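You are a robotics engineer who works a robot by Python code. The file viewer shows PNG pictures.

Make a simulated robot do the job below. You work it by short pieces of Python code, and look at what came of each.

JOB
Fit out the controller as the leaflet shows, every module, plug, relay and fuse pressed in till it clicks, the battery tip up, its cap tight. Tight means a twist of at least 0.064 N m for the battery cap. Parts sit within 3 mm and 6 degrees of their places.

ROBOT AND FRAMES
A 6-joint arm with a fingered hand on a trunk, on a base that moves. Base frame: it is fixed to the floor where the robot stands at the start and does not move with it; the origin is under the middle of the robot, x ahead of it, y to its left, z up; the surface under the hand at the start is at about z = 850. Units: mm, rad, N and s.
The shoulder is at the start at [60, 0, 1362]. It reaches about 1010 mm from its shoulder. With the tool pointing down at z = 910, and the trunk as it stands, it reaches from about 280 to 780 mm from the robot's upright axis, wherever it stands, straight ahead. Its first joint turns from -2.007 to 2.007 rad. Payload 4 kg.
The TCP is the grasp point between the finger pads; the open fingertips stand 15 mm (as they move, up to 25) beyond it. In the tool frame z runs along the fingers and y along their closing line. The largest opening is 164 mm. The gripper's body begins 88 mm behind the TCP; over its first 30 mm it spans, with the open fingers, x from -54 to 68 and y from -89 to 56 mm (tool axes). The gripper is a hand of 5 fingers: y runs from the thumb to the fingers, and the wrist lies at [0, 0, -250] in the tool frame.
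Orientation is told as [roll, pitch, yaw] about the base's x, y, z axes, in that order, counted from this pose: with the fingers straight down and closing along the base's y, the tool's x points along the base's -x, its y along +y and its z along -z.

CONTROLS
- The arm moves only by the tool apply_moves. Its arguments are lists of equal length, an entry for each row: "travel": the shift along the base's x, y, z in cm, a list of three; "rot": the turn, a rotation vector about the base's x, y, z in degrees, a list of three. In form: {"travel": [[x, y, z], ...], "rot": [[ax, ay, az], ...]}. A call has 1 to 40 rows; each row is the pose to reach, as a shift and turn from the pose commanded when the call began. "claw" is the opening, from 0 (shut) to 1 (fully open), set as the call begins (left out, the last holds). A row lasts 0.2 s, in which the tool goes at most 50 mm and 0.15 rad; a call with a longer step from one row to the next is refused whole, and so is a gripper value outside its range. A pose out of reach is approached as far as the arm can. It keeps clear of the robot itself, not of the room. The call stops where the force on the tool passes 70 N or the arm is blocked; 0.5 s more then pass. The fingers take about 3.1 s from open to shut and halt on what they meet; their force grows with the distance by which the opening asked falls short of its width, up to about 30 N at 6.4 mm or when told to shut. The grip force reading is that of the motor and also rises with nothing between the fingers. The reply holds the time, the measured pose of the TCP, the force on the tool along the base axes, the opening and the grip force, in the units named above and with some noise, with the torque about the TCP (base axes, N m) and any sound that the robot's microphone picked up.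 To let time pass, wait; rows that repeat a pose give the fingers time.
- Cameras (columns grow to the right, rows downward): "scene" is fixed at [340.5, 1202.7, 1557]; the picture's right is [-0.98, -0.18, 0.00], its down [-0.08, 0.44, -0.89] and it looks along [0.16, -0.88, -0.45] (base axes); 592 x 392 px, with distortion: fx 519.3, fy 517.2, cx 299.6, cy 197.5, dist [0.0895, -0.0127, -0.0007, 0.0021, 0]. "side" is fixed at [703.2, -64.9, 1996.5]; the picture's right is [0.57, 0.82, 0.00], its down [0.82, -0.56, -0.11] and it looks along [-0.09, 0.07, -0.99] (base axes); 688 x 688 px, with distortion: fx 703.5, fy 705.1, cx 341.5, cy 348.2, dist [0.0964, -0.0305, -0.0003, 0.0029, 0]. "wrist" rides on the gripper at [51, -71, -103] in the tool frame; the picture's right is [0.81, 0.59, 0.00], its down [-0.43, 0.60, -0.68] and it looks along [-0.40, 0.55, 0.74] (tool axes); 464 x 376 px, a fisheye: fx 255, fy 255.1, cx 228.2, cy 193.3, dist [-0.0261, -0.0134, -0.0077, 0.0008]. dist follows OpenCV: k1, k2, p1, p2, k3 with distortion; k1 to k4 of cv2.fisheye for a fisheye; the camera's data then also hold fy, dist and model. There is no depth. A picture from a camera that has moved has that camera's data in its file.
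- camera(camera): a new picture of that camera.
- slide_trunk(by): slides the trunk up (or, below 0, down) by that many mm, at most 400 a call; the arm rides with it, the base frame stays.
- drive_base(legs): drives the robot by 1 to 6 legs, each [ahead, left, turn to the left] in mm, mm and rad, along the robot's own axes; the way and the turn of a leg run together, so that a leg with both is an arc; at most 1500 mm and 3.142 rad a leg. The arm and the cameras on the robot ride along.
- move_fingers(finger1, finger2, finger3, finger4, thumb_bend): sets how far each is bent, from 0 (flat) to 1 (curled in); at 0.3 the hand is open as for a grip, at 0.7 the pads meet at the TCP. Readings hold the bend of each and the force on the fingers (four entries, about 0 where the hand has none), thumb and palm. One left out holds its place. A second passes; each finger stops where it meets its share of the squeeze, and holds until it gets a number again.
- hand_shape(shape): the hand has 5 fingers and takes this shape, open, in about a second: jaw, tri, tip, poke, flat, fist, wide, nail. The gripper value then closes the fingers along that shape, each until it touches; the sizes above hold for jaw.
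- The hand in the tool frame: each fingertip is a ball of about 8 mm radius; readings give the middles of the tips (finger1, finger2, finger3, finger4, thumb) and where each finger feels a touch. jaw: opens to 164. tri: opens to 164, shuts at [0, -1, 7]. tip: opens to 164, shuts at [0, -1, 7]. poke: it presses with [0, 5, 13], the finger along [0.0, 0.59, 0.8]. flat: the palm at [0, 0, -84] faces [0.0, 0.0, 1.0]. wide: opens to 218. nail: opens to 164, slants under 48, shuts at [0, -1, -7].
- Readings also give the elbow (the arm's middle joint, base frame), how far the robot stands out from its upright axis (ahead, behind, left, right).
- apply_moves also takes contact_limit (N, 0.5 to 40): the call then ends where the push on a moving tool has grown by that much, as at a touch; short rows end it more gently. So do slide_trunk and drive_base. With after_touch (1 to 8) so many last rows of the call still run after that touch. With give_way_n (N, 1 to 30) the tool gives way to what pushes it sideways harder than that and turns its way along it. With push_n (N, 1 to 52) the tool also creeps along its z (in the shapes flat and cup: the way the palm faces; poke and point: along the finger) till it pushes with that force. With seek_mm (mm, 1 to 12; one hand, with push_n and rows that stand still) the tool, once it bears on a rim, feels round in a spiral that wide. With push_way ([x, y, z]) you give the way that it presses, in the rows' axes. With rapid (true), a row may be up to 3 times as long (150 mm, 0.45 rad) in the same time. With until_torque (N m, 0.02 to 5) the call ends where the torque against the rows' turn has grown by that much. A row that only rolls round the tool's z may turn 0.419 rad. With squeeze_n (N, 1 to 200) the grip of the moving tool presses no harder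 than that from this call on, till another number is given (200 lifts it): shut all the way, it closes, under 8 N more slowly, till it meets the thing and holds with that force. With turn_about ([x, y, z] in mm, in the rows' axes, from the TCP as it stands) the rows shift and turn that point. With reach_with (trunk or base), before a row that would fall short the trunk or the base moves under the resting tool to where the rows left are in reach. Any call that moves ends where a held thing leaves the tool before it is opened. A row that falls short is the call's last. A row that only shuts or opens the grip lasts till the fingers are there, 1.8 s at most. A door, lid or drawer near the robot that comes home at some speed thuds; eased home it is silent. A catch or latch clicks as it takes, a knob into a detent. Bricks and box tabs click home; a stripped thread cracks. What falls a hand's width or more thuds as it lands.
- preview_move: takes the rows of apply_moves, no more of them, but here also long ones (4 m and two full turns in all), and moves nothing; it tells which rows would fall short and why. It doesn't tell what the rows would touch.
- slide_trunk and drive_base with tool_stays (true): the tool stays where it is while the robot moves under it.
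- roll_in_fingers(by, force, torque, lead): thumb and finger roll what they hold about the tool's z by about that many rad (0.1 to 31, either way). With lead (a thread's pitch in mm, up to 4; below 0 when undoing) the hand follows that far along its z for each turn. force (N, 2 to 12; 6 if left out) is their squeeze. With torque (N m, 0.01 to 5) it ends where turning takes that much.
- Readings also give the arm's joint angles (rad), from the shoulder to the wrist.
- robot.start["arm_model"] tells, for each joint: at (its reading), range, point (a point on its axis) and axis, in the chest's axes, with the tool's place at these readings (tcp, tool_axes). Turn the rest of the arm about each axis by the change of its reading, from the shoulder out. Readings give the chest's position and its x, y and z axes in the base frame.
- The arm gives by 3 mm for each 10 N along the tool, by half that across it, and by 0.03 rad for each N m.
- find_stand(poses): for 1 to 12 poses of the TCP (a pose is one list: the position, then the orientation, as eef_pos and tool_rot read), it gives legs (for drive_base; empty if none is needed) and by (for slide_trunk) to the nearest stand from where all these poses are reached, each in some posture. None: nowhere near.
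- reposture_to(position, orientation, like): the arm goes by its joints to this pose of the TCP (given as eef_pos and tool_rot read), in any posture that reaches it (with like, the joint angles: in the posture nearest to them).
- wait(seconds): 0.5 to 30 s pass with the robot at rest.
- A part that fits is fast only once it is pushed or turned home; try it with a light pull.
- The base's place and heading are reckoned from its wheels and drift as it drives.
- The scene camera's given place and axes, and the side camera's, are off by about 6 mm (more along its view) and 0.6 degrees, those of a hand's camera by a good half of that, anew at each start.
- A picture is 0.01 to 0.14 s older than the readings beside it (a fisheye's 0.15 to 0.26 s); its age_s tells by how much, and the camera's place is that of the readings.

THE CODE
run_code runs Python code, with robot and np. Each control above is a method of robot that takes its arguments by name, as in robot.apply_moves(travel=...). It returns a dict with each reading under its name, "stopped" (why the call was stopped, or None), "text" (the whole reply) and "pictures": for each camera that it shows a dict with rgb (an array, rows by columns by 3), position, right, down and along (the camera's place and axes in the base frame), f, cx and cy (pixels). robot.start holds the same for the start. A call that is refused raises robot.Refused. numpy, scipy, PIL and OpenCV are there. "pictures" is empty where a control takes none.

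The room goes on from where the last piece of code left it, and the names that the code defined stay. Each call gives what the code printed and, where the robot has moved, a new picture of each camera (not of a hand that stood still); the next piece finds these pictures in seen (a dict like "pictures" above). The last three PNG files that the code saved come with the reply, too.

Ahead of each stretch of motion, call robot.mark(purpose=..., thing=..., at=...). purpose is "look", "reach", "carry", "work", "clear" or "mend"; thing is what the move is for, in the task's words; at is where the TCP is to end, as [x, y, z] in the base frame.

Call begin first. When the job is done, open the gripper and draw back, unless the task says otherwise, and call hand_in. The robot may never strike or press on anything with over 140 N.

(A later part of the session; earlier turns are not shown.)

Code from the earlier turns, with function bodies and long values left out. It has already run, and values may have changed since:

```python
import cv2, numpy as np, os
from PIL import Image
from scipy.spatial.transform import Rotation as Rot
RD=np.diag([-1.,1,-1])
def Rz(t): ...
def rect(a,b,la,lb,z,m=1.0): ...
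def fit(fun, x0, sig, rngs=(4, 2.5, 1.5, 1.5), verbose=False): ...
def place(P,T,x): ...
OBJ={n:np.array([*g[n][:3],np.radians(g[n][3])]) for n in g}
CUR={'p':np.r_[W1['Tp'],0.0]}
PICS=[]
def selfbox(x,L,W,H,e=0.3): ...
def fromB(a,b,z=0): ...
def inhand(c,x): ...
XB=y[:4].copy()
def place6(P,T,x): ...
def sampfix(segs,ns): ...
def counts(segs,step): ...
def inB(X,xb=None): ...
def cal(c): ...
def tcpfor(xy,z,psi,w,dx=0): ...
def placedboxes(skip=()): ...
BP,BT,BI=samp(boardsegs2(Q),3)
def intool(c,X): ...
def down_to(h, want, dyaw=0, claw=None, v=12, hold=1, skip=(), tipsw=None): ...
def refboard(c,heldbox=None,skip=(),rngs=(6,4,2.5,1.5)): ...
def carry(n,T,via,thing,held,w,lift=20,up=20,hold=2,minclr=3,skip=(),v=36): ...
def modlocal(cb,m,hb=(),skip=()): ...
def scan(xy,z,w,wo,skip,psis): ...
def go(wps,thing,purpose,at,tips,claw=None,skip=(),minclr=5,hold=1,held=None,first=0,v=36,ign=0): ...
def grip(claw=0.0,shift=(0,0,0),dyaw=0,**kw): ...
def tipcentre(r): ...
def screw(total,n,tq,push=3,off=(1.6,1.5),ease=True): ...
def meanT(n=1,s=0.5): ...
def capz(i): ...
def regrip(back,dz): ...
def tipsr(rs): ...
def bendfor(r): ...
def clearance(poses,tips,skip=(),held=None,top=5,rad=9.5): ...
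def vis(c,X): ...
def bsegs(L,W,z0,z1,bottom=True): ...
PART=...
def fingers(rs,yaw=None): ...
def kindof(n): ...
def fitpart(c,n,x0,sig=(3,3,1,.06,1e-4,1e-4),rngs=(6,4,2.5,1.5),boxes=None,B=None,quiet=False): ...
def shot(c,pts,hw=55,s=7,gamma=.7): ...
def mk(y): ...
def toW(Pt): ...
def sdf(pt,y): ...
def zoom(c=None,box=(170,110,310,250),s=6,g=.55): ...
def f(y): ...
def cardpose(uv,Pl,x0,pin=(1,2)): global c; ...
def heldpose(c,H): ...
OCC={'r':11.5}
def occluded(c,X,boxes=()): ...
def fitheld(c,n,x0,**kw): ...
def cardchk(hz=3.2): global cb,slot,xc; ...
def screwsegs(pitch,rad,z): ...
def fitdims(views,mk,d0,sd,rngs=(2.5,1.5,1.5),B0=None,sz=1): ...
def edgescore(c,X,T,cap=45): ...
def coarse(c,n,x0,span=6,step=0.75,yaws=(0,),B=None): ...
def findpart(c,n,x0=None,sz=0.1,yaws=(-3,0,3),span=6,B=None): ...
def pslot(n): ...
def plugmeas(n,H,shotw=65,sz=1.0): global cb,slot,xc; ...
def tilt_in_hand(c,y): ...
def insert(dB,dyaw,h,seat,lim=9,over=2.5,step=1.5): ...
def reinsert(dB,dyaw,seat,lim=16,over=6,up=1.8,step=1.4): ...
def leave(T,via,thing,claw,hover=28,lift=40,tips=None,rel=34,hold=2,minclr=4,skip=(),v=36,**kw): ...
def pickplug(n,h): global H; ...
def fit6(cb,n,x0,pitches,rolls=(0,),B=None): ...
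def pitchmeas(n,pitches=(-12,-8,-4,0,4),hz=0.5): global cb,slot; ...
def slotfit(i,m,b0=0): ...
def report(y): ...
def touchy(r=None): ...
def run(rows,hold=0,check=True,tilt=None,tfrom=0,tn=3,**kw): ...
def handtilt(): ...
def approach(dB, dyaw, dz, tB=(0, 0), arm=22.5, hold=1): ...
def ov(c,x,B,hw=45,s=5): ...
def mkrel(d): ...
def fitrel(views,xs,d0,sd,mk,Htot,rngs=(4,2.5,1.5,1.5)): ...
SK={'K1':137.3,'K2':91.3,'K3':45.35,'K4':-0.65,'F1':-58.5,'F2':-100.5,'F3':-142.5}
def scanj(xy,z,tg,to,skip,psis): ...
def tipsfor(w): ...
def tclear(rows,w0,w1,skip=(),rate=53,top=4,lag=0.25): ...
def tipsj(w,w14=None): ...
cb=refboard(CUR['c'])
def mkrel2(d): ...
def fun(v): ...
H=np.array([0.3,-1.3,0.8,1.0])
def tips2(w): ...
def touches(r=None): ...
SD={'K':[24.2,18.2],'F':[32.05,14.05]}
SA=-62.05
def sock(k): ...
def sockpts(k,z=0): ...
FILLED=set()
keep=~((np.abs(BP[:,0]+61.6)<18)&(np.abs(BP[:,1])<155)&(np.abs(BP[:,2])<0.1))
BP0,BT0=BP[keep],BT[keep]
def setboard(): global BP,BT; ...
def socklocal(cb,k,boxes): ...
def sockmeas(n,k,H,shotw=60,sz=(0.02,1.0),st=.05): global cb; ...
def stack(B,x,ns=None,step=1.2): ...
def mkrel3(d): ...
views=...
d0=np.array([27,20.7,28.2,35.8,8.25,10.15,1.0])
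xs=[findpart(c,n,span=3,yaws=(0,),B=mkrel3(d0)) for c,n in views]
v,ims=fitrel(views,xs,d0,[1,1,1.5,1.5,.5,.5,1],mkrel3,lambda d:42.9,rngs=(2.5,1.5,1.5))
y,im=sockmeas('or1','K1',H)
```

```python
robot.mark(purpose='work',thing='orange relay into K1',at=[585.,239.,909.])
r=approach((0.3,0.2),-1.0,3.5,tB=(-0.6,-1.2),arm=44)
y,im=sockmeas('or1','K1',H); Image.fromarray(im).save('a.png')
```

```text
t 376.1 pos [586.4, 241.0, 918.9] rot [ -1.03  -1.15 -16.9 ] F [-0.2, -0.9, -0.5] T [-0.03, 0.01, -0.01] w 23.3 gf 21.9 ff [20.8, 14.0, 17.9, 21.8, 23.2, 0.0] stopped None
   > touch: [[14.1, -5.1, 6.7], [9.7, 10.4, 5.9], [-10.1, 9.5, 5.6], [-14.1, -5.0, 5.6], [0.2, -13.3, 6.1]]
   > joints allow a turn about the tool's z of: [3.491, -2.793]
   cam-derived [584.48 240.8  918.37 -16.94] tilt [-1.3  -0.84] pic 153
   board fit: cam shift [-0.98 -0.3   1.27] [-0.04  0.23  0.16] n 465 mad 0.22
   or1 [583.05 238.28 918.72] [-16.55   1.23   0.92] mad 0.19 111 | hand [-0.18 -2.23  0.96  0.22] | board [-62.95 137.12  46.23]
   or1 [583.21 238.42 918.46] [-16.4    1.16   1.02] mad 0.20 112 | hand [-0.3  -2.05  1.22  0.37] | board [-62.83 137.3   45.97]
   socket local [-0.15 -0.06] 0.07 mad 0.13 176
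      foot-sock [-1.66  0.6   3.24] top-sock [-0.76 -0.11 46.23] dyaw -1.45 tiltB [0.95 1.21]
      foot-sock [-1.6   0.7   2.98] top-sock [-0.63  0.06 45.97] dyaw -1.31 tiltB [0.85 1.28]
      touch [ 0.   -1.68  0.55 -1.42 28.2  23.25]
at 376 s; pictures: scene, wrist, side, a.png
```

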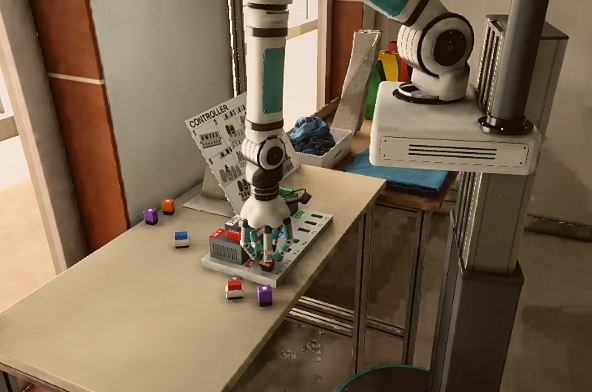

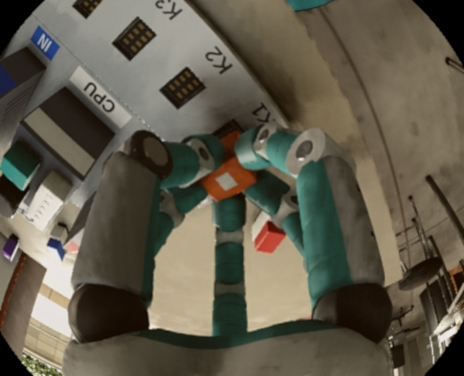

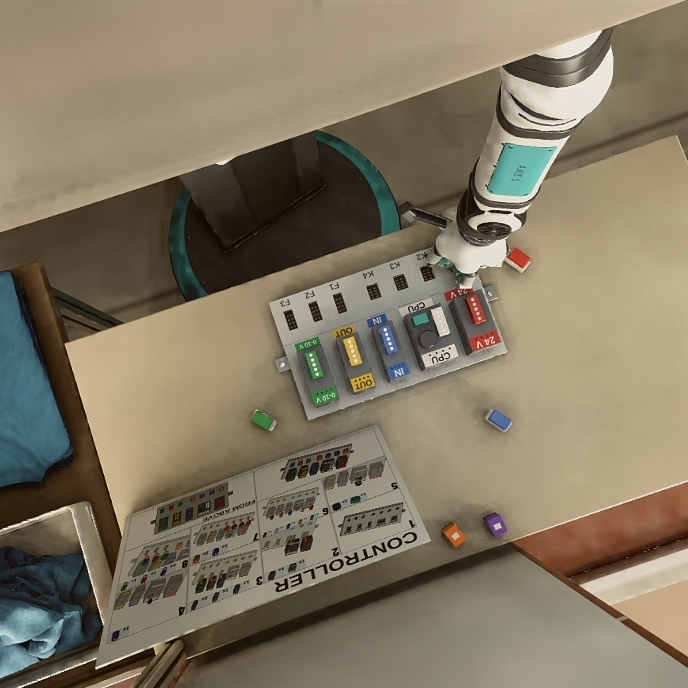

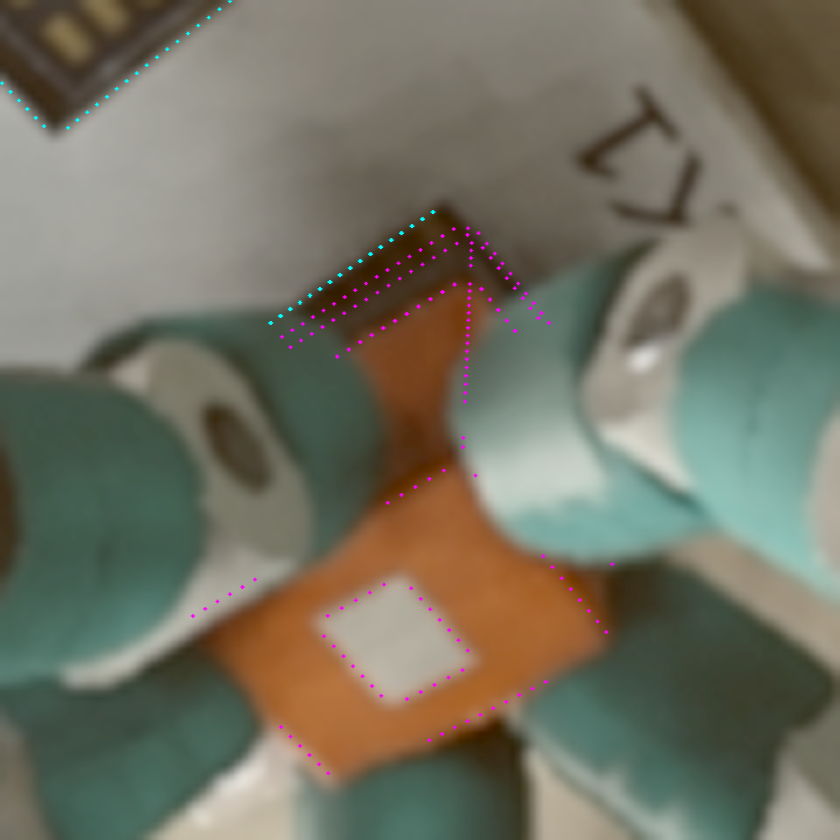

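```python
ims=[]
for i in (151,152,153):
    c=PICS[i]; f=c['f32'][105:210,190:270]; im=cv2.resize(f,None,fx=7,fy=7,interpolation=cv2.INTER_CUBIC); ims.append(np.clip(255*(np.clip(im,0,255)/255*1.6)**.6,0,255).astype(np.uint8))
Image.fromarray(np.hstack(ims)).save('a.png')
```

```text
at 376 s; pictures: a.png
```

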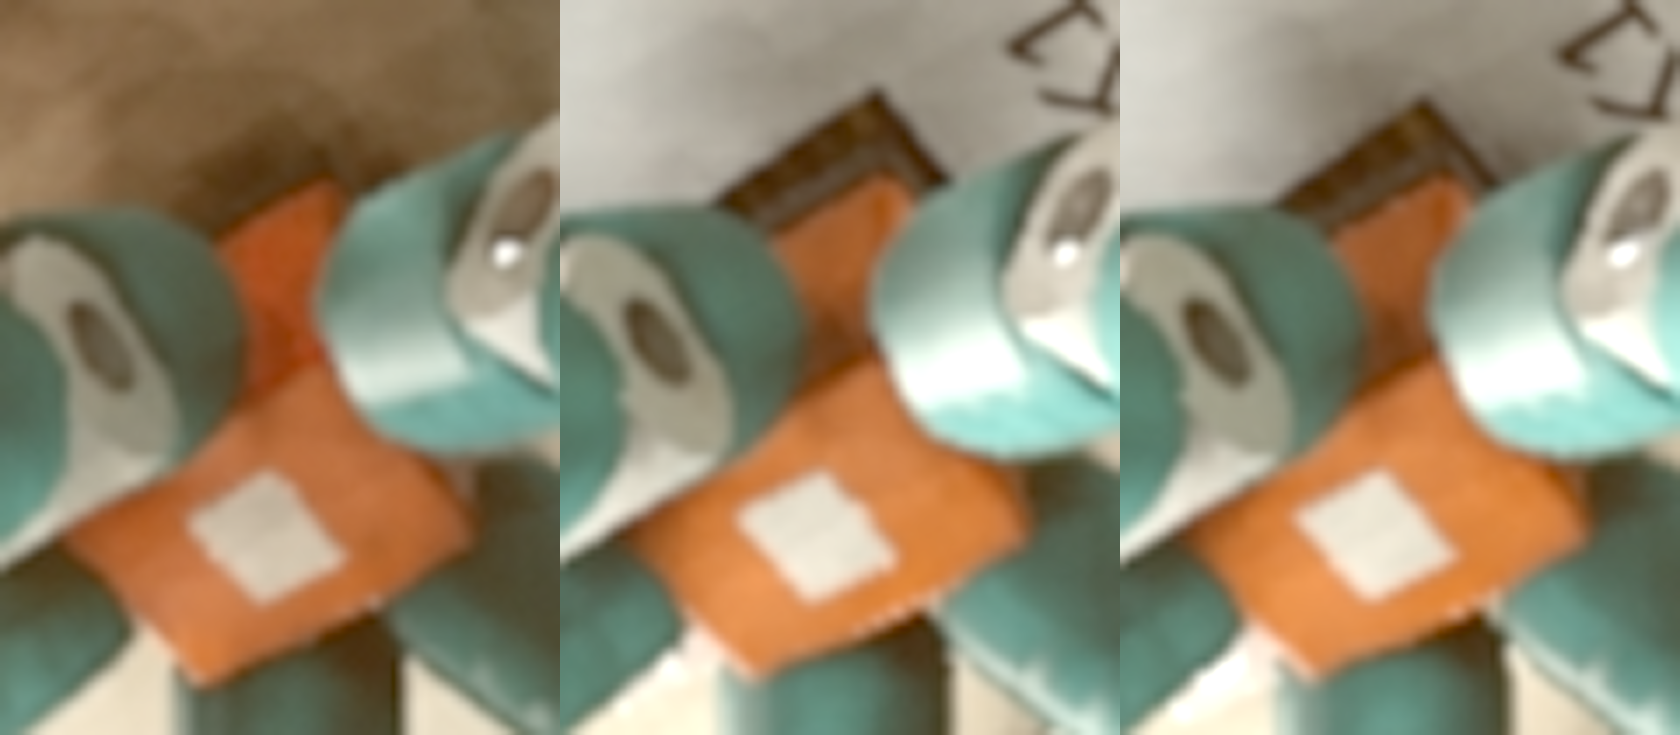

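```python
def handcam(c):   # camera in the tool's frame, with z up and x away (as a hand at yaw 0)
    c=cal(c); R=RD@c['TR'].T; d=dict(c)
    d['position']=R@(c['position']-c['Tp'])
    for k in('right','down','along'): d[k]=R@np.array(c[k])
    d['Tp']=np.zeros(3); d['TR']=RD.copy(); return d
def relsegs():
    L,W,Hb=26.8/2,20.55/2,27.9   # part frame x = -tool x
    return [((-L+2,W,0),(L-2,W,0)),((L,-W+4,0),(L,W-2,0)),((-L+2.5,-W,0),(-L+8,-W,0)),((-L,3,0),(-L,W-2,0)),((-L+1.5,-W,-Hb),(-L+12,-W,-Hb)),((-L,-W+1.2,-Hb),(-L,-W+4.2,-Hb))]+rect(0,0,8.2,10.05,1.0,1.0)
def fitsegs(cs,S,x0,sig,rngs=(2,1.5,1.2),step=.7,boxes=()):
    P,T=sampfix(S,counts(S,step)); hs=[]
    for c in cs:
        d=handcam(c); d.pop('tips',None); hs.append(d)
    y=fit(lambda v:[(d,*place6(P,T,v),list(boxes)) for d in hs],x0,sig,rngs=rngs); fitsegs.im=[shot(d,[place6(P,T,y)[0]],hw=45,s=7,gamma=.6) for d in hs]; return y
ims=[]
for i in (149,150,151,152,153):
    z={149:-5,150:-3,151:-1.2}.get(i,-1.2); x0=np.array([-.5,-2 if i<151 else -1.5,z,np.radians(-2 if i<151 else 0.8),0,0])
    if i==150: x0[:2]=[-0.6,-1.0]
    y=fitsegs([PICS[i]],relsegs(),x0,(2,2,.02,.05,.05,.05)); c=cal(PICS[i]); Rw=c['TR']@RD@Rot.from_rotvec([y[4],y[5],0]).as_matrix(); up=Rw[:,2]
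    foot=place6(np.array([[0,0,-43.]]),np.zeros((1,3)),y)[0][0]
    print(i,y[:3],np.degrees(y[3:]),'foot',foot,'world tilt',np.degrees([-up[1],up[0]]),'mad %.2f'%fit.mad); ims+=fitsegs.im
Image.fromarray(np.hstack([ims[1],ims[3],ims[4]])).save('a.png')
```

```text
149 [-0.31 -2.48 -5.  ] [-1.43 -0.47  1.07] foot [ -1.11  -2.83 -47.99] world tilt [-0.64  1.3 ] mad 0.12
150 [-0.47 -0.93 -3.  ] [-1.65 -0.43  0.39] foot [ -0.77  -1.26 -46.  ] world tilt [-0.65  0.57] mad 0.12
151 [-0.14 -1.37 -1.2 ] [-0.57  1.42  0.86] foot [ -0.78  -0.3  -44.18] world tilt [1.24 0.86] mad 0.13
152 [ 0.24 -2.01 -1.2 ] [-0.81  1.87  1.33] foot [ -0.76  -0.6  -44.16] world tilt [1.48 1.01] mad 0.15
153 [ 0.26 -2.14 -1.2 ] [-1.28  1.6   1.36] foot [ -0.75  -0.94 -44.17] world tilt [ 0.63 -0.01] mad 0.11
at 376 s; pictures: a.png
```

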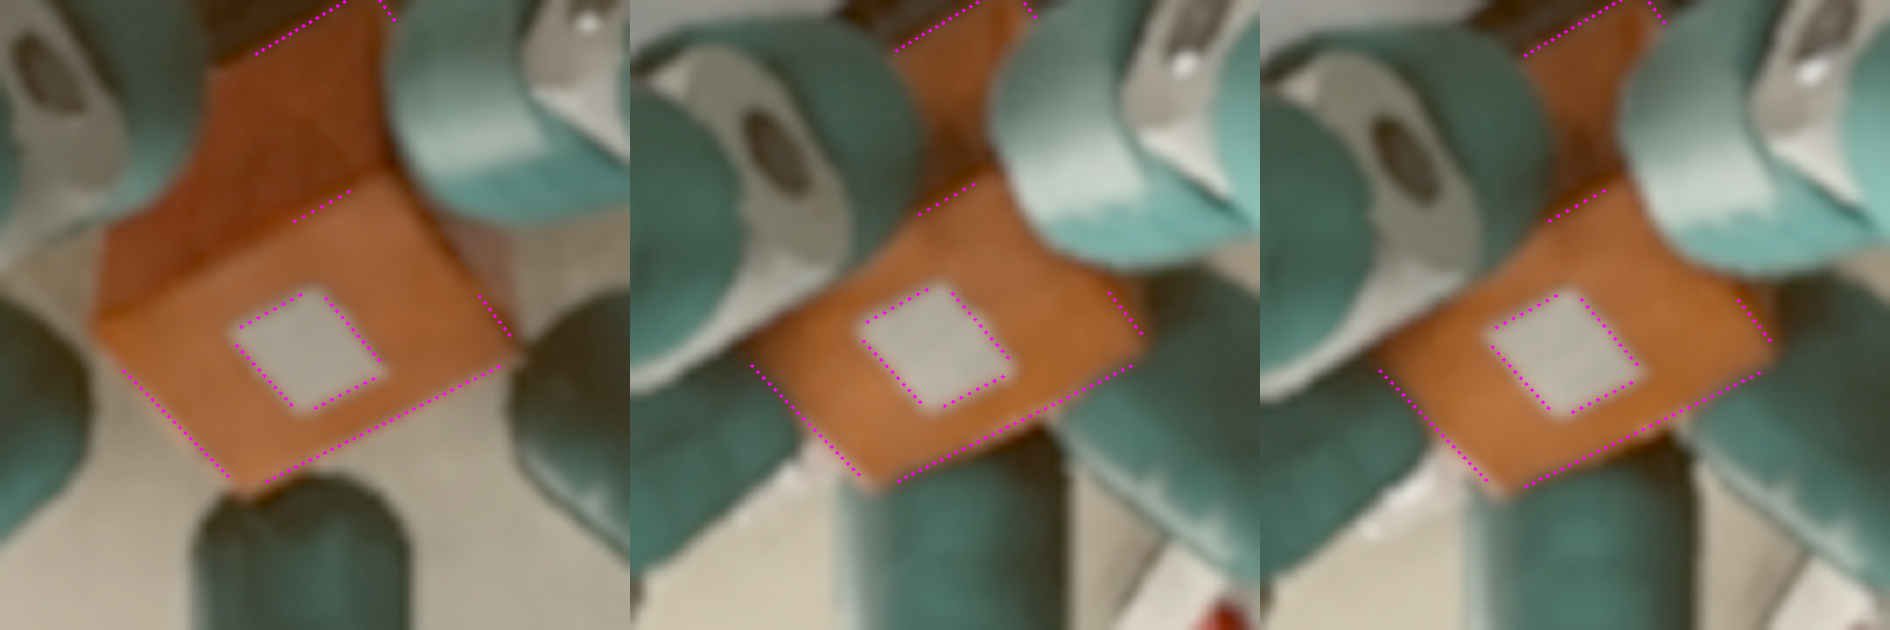

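```python
BIAS={'relay':np.radians([-0.65,0.9])}
SEGS={'relay':relsegs}
def handfit(n,cs,z,x0=None,sz=.02):
    kd=kindof(n); x0=np.array([0,-1.7,-z,0,0,0]) if x0 is None else np.r_[x0[:2],-z,x0[3],x0[4:]+BIAS[kd]]
    y=fitsegs(cs,SEGS[kd](),x0,(2,2,sz,.05,.05,.05)); y=y.copy(); y[4:]-=BIAS[kd]; print('   in hand',y[:3],np.degrees(y[3:]),'mad %.2f'%fit.mad); return y
def toworld(c,G):
    R=c['TR']@RD; Rp=R@Rot.from_rotvec([G[4],G[5],0]).as_matrix()@Rz(G[3]); up=Rp[:,2]; tl=np.array([-up[1],up[0]]); Ry=Rot.from_rotvec(np.r_[-tl,0]).as_matrix()@Rp
    return np.r_[c['Tp']+R@G[:3],np.arctan2(Ry[1,0],Ry[0,0]),tl]
def footmeas(n,k,G,shotw=60):
    global cb
    B=PART[kindof(n)]; Ht=-B[-1][3]; y=toworld(cal(CUR['c']),G); hbx=selfbox(y,max(b[0] for b in B)+2,max(b[1] for b in B)+2,Ht,-1)
    cb=refboard(CUR['c'],hbx,skip=[n]); y=toworld(cb,G); X,T,bx,_=stack(B,y)
    s=socklocal(cb,k,[(b[0],b[1],b[2]+0.7) for b in bx]+placedboxes([n])); foot=place6(np.array([[0,0,-Ht]]),np.zeros((1,3)),y)[0][0]
    out=dict(foot=inB(foot)-inB(s),top=inB(y)-inB(s),dyaw=(np.degrees(y[3]-XB[3])+90)%180-90,tB=np.degrees(Rz(-XB[3])@np.r_[y[4:6],0])[:2]); print('     ',out,'\n      touch',touches())
    o=OCC['r']; OCC['r']=8.6; X=X[~occluded(cb,X,bx)]; OCC['r']=o
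    Image.fromarray(shot(cb,[X,socklocal.pts],hw=shotw,s=7,gamma=.6)).save('a.png'); return out
G=handfit('or1',[PICS[152],PICS[153]],1.2)
m=footmeas('or1','K1',G)
```

```text
in hand [ 0.25 -2.1  -1.2 ] [-1.11  2.44  0.46] mad 0.13
   board fit: cam shift [-0.98 -0.3   1.27] [-0.04  0.23  0.16] n 465 mad 0.22
   socket local [-0.25 -0.06] 0.14 mad 0.14 194
      {'foot': array([-0.17,  1.01,  3.01]), 'top': array([-0.59,  0.02, 45.99]), 'dyaw': np.float64(-2.7786130740313837), 'tB': array([ 1.32, -0.55])} 
      touch [ 0.   -1.68  0.55 -1.42 28.2  23.25]
at 376 s; pictures: a.png
```

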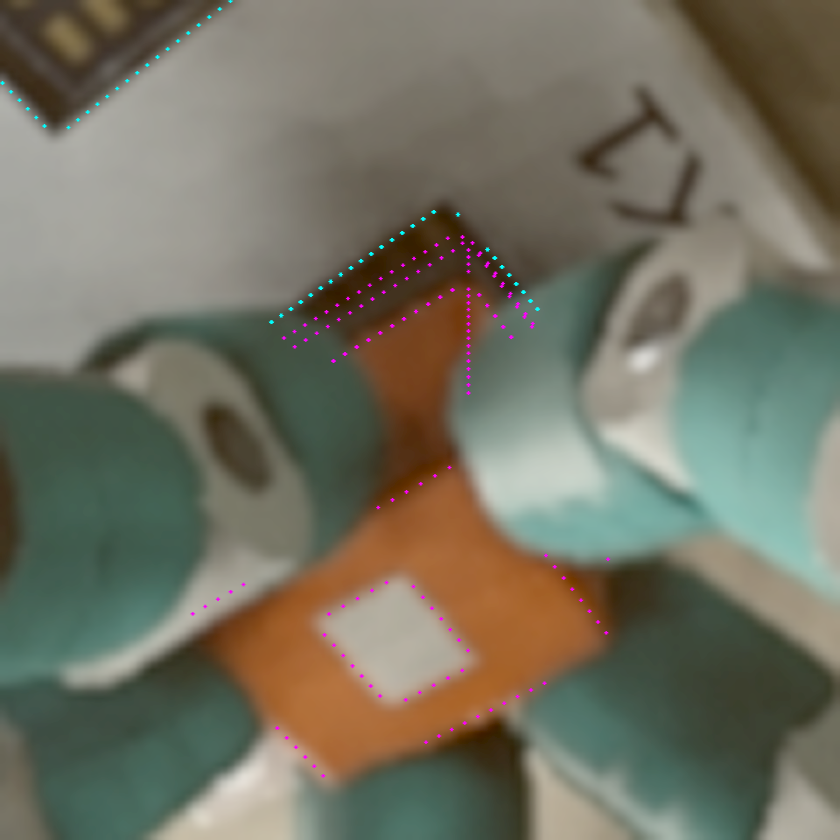

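```python
def insert2(dB,dyaw,h,seat,tB=(0,0),arm=44,lim=4.5,over=2.0,step=1.3):
    tw=Rz(XB[3])@np.r_[tB,0]; dW=Rz(XB[3])@np.r_[dB,0]+np.cross(np.radians(tw),[0,0,arm]); p=CUR['p']; p1=p+np.r_[dW,dyaw]; z0=CUR['m'][2]
    za=max(0,min(h-2.2,3.0)); rows=[np.r_[(p+(p1-p)*0.5)[:2],p[2]-za*0.4,p[3]+dyaw*0.5],np.r_[p1[:2],p[2]-za,p1[3]]]; z=za
    while z<h+seat+over: z+=2.0 if z<h-4 else step; rows.append(np.r_[p1[:2],p[2]-z,p1[3]])
    r=run(rows,contact_limit=lim,check=False,tilt=tw,tn=2); print('   sunk %.1f of %.1f'%(z0-CUR['m'][2],h+seat), 'SNAP' if 'snap' in r['text'] else 'no sound'); return r
r=insert2((0.1,-0.9),2.4,3.0,7.4,tB=(-1.0,0.3),lim=5)
G=handfit('or1',[CUR['c']],1.2,G); m=footmeas('or1','K1',G)
```

```text
t 378.3 pos [586.6, 241.8, 913.7] rot [ -2.01  -0.92 -14.73] F [0.4, 1.9, -0.7] T [0.07, 0.03, 0.03] w 24.0 gf 21.8 ff [21.8, 14.8, 18.2, 21.5, 22.8, 0.0] stopped stopped in row 8: the force on the tool changed by as much as was asked; the commanded pose now lies on the row's line, as far along as the tool got
   > touch: [[13.9, -5.7, 5.8], [10.2, 9.9, 5.8], [-9.6, 8.1, 6.2], [-13.9, -5.2, 6.1], [-0.2, -13.3, 4.8]]
   > joints allow a turn about the tool's z of: [3.491, -2.793]
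   > stopped in row 8: the force on the tool changed by as much as was asked; the commanded pose now lies on the row's line, as far along as the tool got
   cam-derived [584.27 240.7  914.43 -14.65] tilt [-2.07 -0.47] pic 154
   sunk 3.9 of 10.4 no sound
   in hand [ 0.34 -2.3  -1.2 ] [-1.04  2.56  1.24] mad 0.19
   board fit: cam shift [-0.96 -0.73 -0.87] [0.01 0.11 0.12] n 455 mad 0.23
   socket local [-0.2   0.01] 0.09 mad 0.07 128
      {'foot': array([-0.79, -0.33, -3.05]), 'top': array([-0.51, -0.82, 39.95]), 'dyaw': np.float64(-0.4845411951083065), 'tB': array([0.65, 0.37])} 
      touch [ 0.   -2.15  0.55 -1.42 27.8  22.3 ]
at 378 s; pictures: scene, wrist, side, a.png
```

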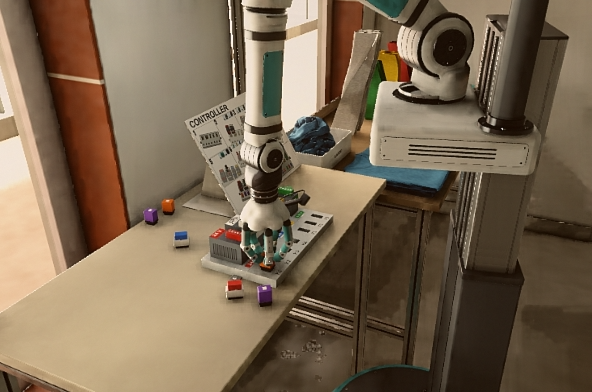

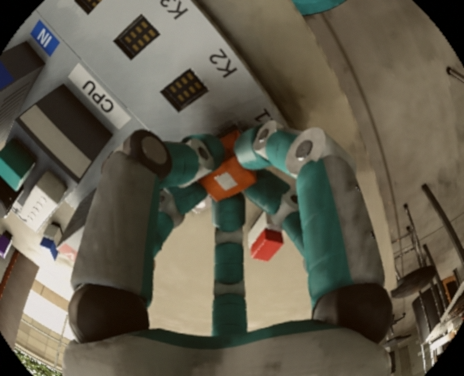

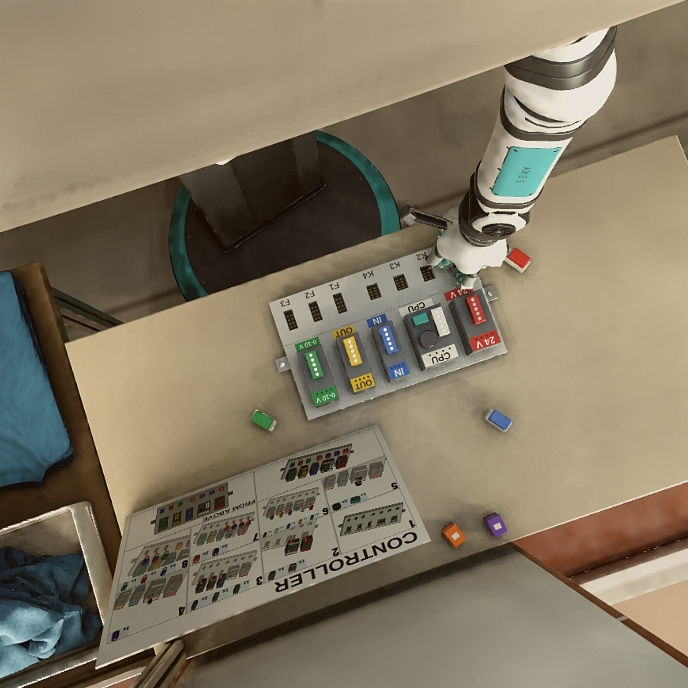

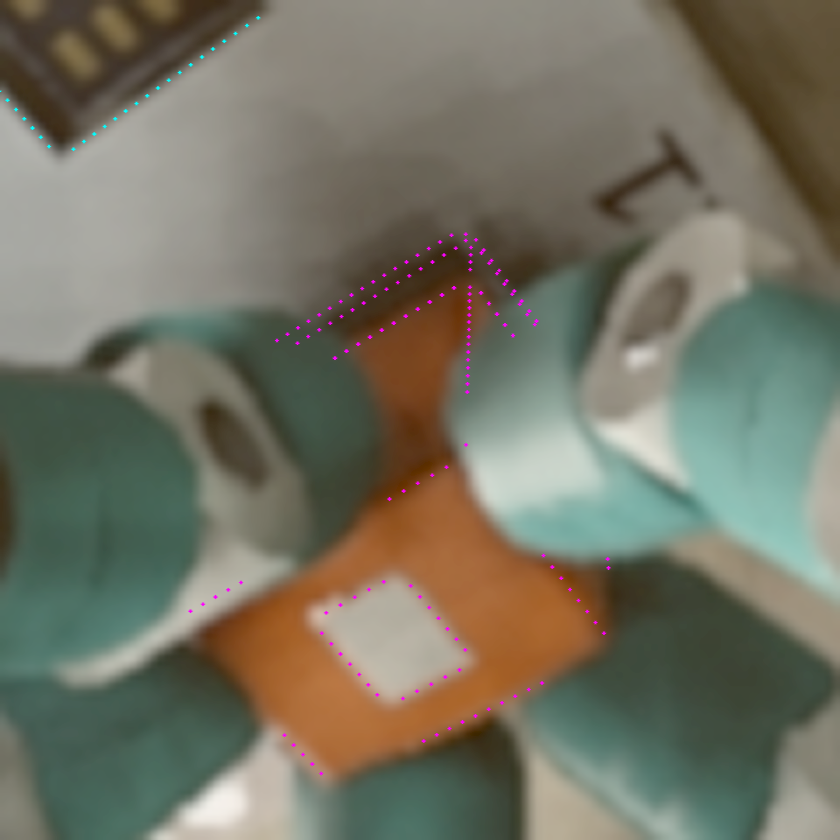

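```python
r=insert2((0.2,0.5),0,0,4.4,lim=24,over=9,step=1.4)
G=handfit('or1',[CUR['c']],1.2,G); m=footmeas('or1','K1',G)
```

```text
t 381.1 pos [584.4, 241.6, 906.3] rot [ -2.01  -1.09 -14.9 ] F [1.2, -1.4, 23.7] T [-0.08, -0.03, -0.03] w 24.4 gf 22.0 ff [23.3, 15.3, 18.2, 22.6, 21.7, 0.0] stopped None
   > touch: [[14.2, -4.2, 5.5], [8.5, 9.2, 6.7], [-8.5, 9.2, 5.9], [-14.1, -4.3, 6.4], [-0.6, -12.6, 5.5]]
   > joints allow a turn about the tool's z of: [3.491, -2.967]
   > heard: snap
   cam-derived [585.19 239.68 905.57 -14.7 ] tilt [-2.38 -0.57] pic 155
   sunk 8.9 of 4.4 SNAP
   in hand [ 0.93 -1.06 -1.2 ] [0.21 2.9  1.31] mad 0.18
   board fit: cam shift [-1.7   0.1   0.57] [0.15 0.11 0.1 ] n 441 mad 0.23
   socket local [-0.18 -0.  ] 0.08 mad 0.07 128
      {'foot': array([  0.04,   0.94, -10.49]), 'top': array([ 0.26,  0.3 , 32.5 ]), 'dyaw': np.float64(0.6941973049886059), 'tB': array([0.86, 0.3 ])} 
      touch [ 0.05 -1.7   0.9  -1.33 28.3  21.8 ]
at 381 s; pictures: scene, wrist, side, a.png
```

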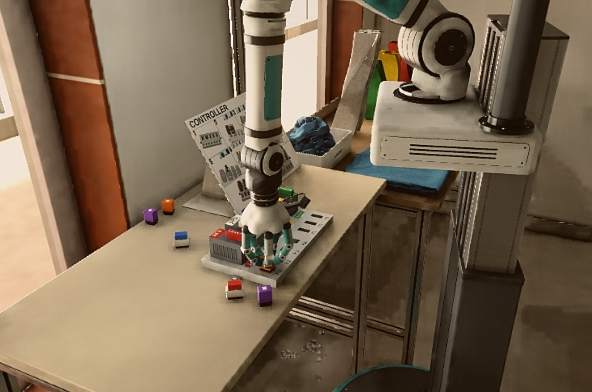

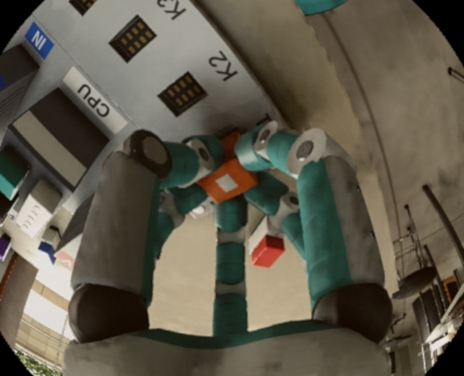

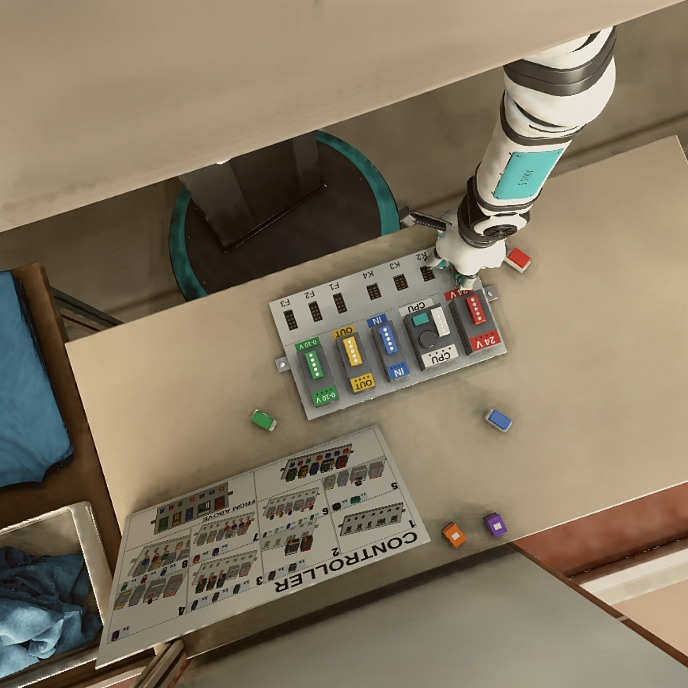

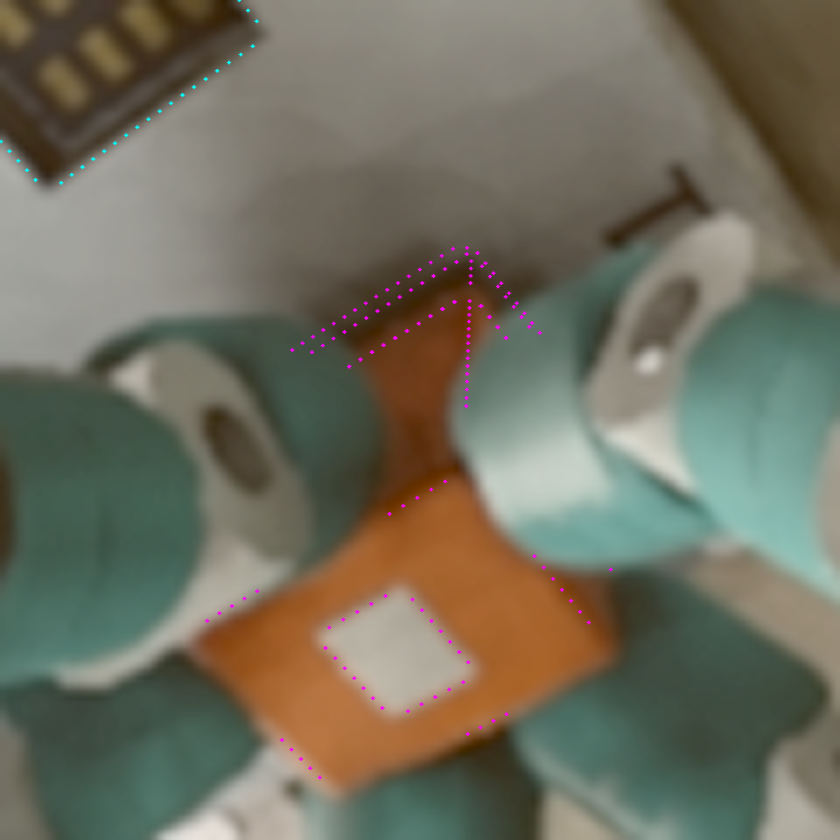

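```python
def pull2(f=4,extra=3.0):
    p=CUR['p']; Fz=max(0,CUR['c']['rd']['contact_force'][2]); d0=Fz*0.33; d=d0+extra
    zs=list(np.linspace(0,d0,int(np.ceil(d0/3))+1)[1:]) if d0>1 else []; z=zs[-1] if zs else 0
    while z<d: z+=1.2; zs.append(z)
    z0=CUR['m'][2]; r=run([p+[0,0,z,0] for z in zs],contact_limit=f,check=False); print('   rose %.2f Fz %.1f'%(CUR['m'][2]-z0,r['contact_force'][2])); return r
r=pull2()
G=handfit('or1',[CUR['c']],0,G,sz=1.5); m=footmeas('or1','K1',G)
```

```text
t 382.7 pos [585.7, 241.2, 906.7] rot [ -2.35  -0.86 -14.78] F [0.6, -2.3, -2.1] T [-0.09, 0.03, 0.02] w 24.3 gf 21.6 ff [21.9, 13.5, 16.3, 20.8, 20.1, 0.0] stopped stopped in row 5: the force on the tool changed by as much as was asked; the commanded pose now lies on the row's line, as far along as the tool got
   > touch: [[14.5, -4.6, 6.0], [8.1, 9.5, 5.2], [-8.5, 9.8, 4.7], [-13.4, -4.8, 5.5], [-0.2, -12.1, 5.0]]
   > joints allow a turn about the tool's z of: [3.491, -2.793]
   > stopped in row 5: the force on the tool changed by as much as was asked; the commanded pose now lies on the row's line, as far along as the tool got
   cam-derived [584.09 240.82 907.76 -14.76] tilt [-2.43 -0.26] pic 156
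   rose 2.19 Fz -2.1
   in hand [-0.34 -2.73  0.54] [-3.23  2.55 -0.88] mad 0.19
   board fit: cam shift [-0.54 -1.01 -0.84] [0.1  0.06 0.16] n 448 mad 0.23
   socket local [-0.25  0.01] 0.13 mad 0.08 128
      {'foot': array([ 0.35, -1.03, -7.91]), 'top': array([-0.89, -1.3 , 35.07]), 'dyaw': np.float64(-2.7080364034201523), 'tB': array([ 0.36, -1.65])} 
      touch [ 0.55 -1.22  0.9  -1.33 27.9  21.75]
at 383 s; pictures: scene, wrist, side, a.png
```

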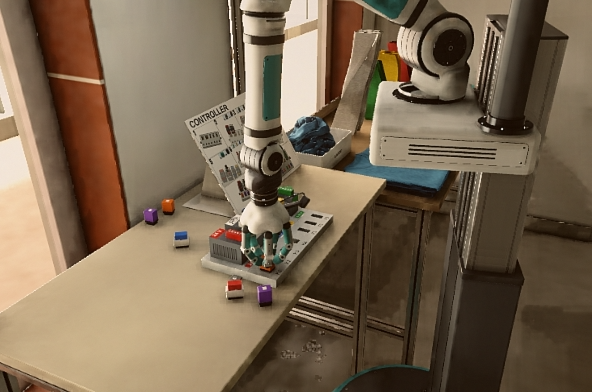

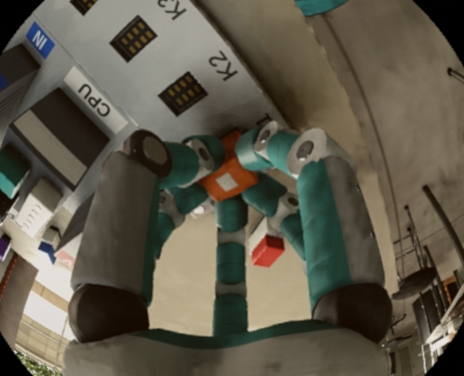

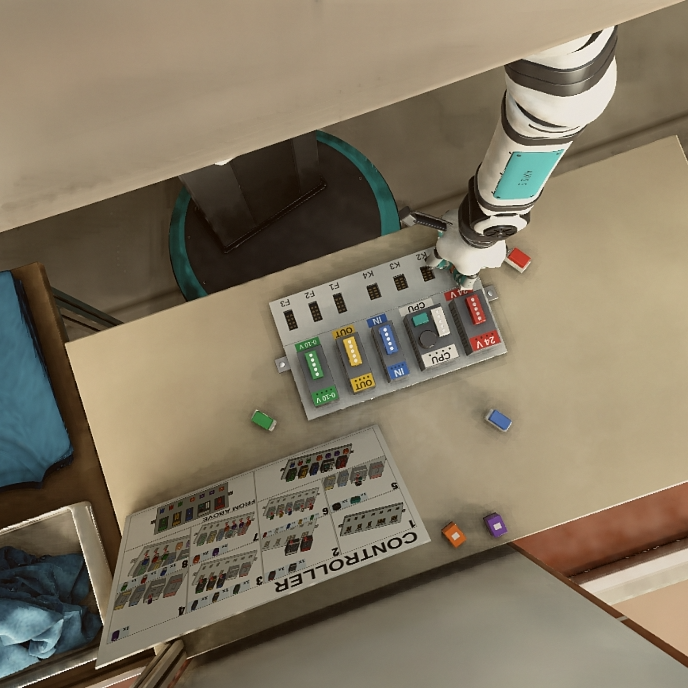

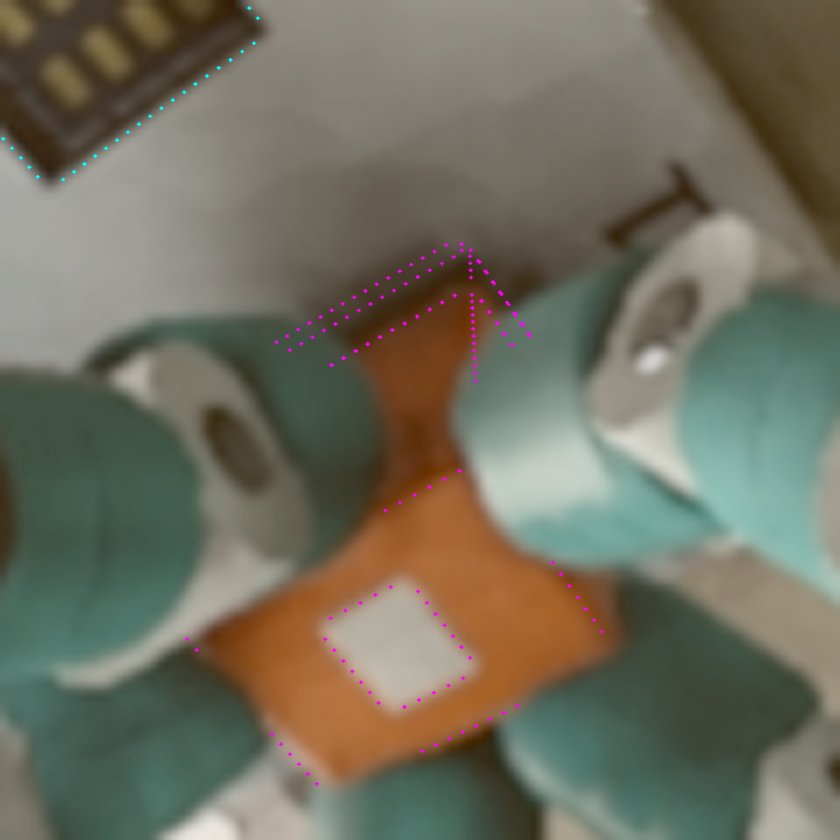

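```python
OBJ['or1']=np.r_[sock('K1')+[0,0,35.4],XB[3]]; FILLED.add('K1'); setboard()
for n in ['pur1','pur2','or2']: OBJ[n][2]=893.0
print(clearance([CUR['p']],tipsj(40),skip=['or1'],top=3))
T=tcpfor(OBJ['pur1'][:2],895.6,np.degrees(OBJ['pur1'][3]),19)
r=leave(T,[],'purple relay for K2',40,hover=27,lift=34,rel=34,v=24,tilt=-handtilt(),tfrom=4)
if r is not None:
    c=cal(CUR['c']); y=findpart(c,'pur1',span=5,yaws=(-3,0,3)); h=inhand(c,y); print(h)
    Image.fromarray(shot(c,[fitpart.pts],hw=60,s=7)).save('a.png')
```

```text
[('pred', (2.3, 'f4', 0)), ('m24', (3.4, 'f4', 0)), ('board', (18.8, 'f1', 0))]
[566.49 339.91 895.6   22.63] 11 [('or1', (4.6, 'f4', 0)), ('pred', (9.6, 'f4', 0)), ('m24', (10.8, 'f4', 0))] [('pur1', (16.5, 'f4', 17)), ('or1', (17.3, 'f5', 0)), ('fred', (22.3, 'f4', 17)), ('m24', (28.2, 'f4', 0))]
t 386.8 pos [568.7, 340.1, 922.9] rot [ 0.4   0.29 23.03] F [-0.5, 0.4, -0.1] T [0.0, 0.03, 0.0] w 40.9 gf 0.0 ff [0.0, 0.0, 0.0, 0.1, 0.0, 0.0] stopped None
   > mean force: [-0.26, 0.04, -0.34]
   > joints allow a turn about the tool's z of: [4.363, -1.745]
   cam-derived [568.17 338.11 923.56  23.03] tilt [0.31 0.3 ] pic 157
   pur1 [568.58 334.   892.96] [24.79  0.   -0.  ] mad 0.16 180 | hand [ 1.15 -4.17 30.57  1.76] | board [-101.85  225.76   20.47]
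[ 1.15 -4.17 30.57  1.76]
at 387 s; pictures: scene, wrist, side, a.png
```

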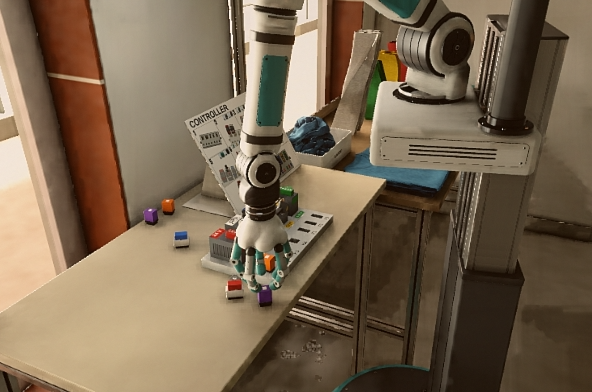

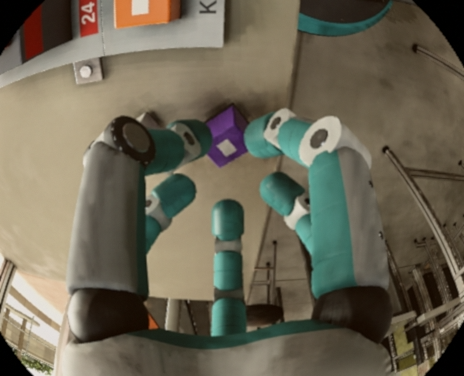

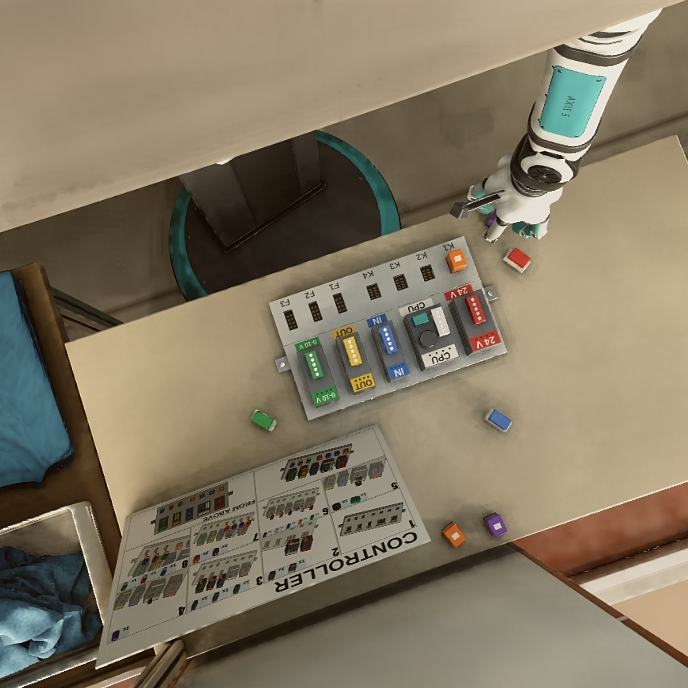

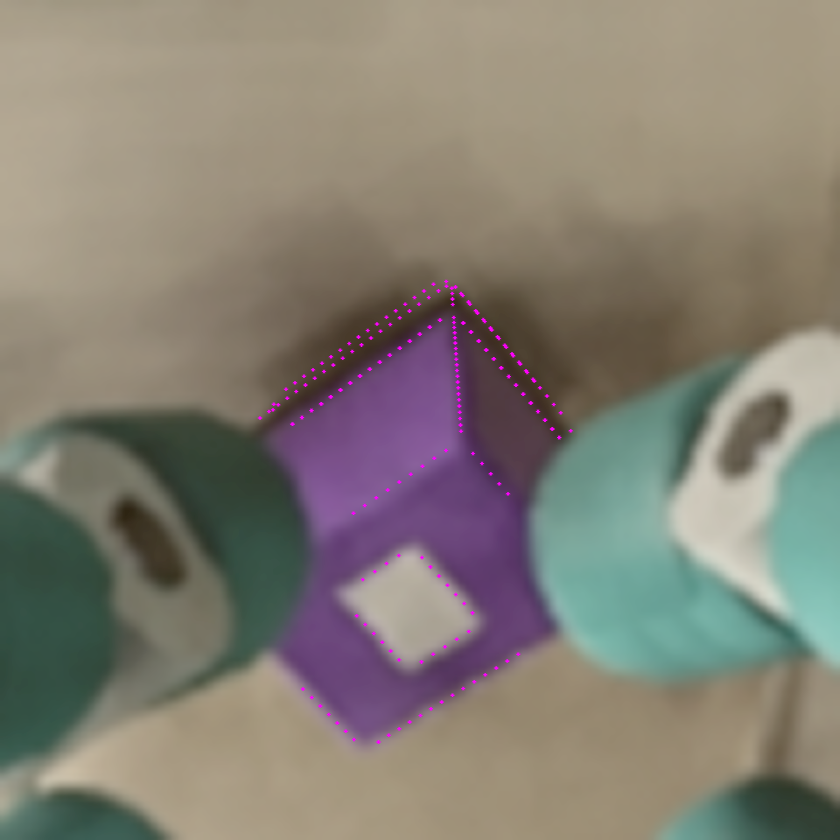

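```python
r=down_to(h[:3],[-0.1,-2.2,2.6],dyaw=h[3]+0.5,claw=36,v=8,hold=1); print(r['fingertips'])
c=cal(CUR['c']); y=findpart(c,'pur1',heldpose(c,np.r_[0,-2.2,2.6,0]),sz=1.5,span=3,yaws=(0,)); h=inhand(c,y); Image.fromarray(shot(c,[fitpart.pts],hw=60,s=7)).save('a.png')
G0=handfit('pur1',[CUR['c']],h[2],np.r_[-h[0],h[1],0,np.radians(h[3]),0,0]); print(np.degrees(toworld(c,G0)[3:]))
```

```text
t 388.2 pos [568.4, 338.5, 894.5] rot [ 0.23  0.06 25.04] F [0.5, 0.1, -0.1] T [-0.01, -0.01, 0.03] w 36.2 gf 0.0 ff [0.0, 0.0, 0.0, 0.0, 0.0, 0.0] stopped None
   > joints allow a turn about the tool's z of: [4.363, -1.745]
   cam-derived [568.71 337.27 896.32  24.97] tilt [0.11 0.17] pic 158
[[25.2, -7.3, 6.5], [16.0, 20.8, 6.6], [-15.1, 20.7, 6.3], [-24.8, -8.2, 7.7], [0.5, -26.3, 5.5]]
   pur1 [569.94 335.83 892.88] [25.8 -0.  -0. ] mad 0.13 152 | hand [-0.51 -1.83  3.43  0.83] | board [-101.02  227.89   20.39]
   in hand [ 0.44 -1.76 -3.43] [-1.23 -0.29 -0.14] mad 0.11
[23.75 -0.09 -0.08]
at 388 s; pictures: scene, wrist, side, a.png
```

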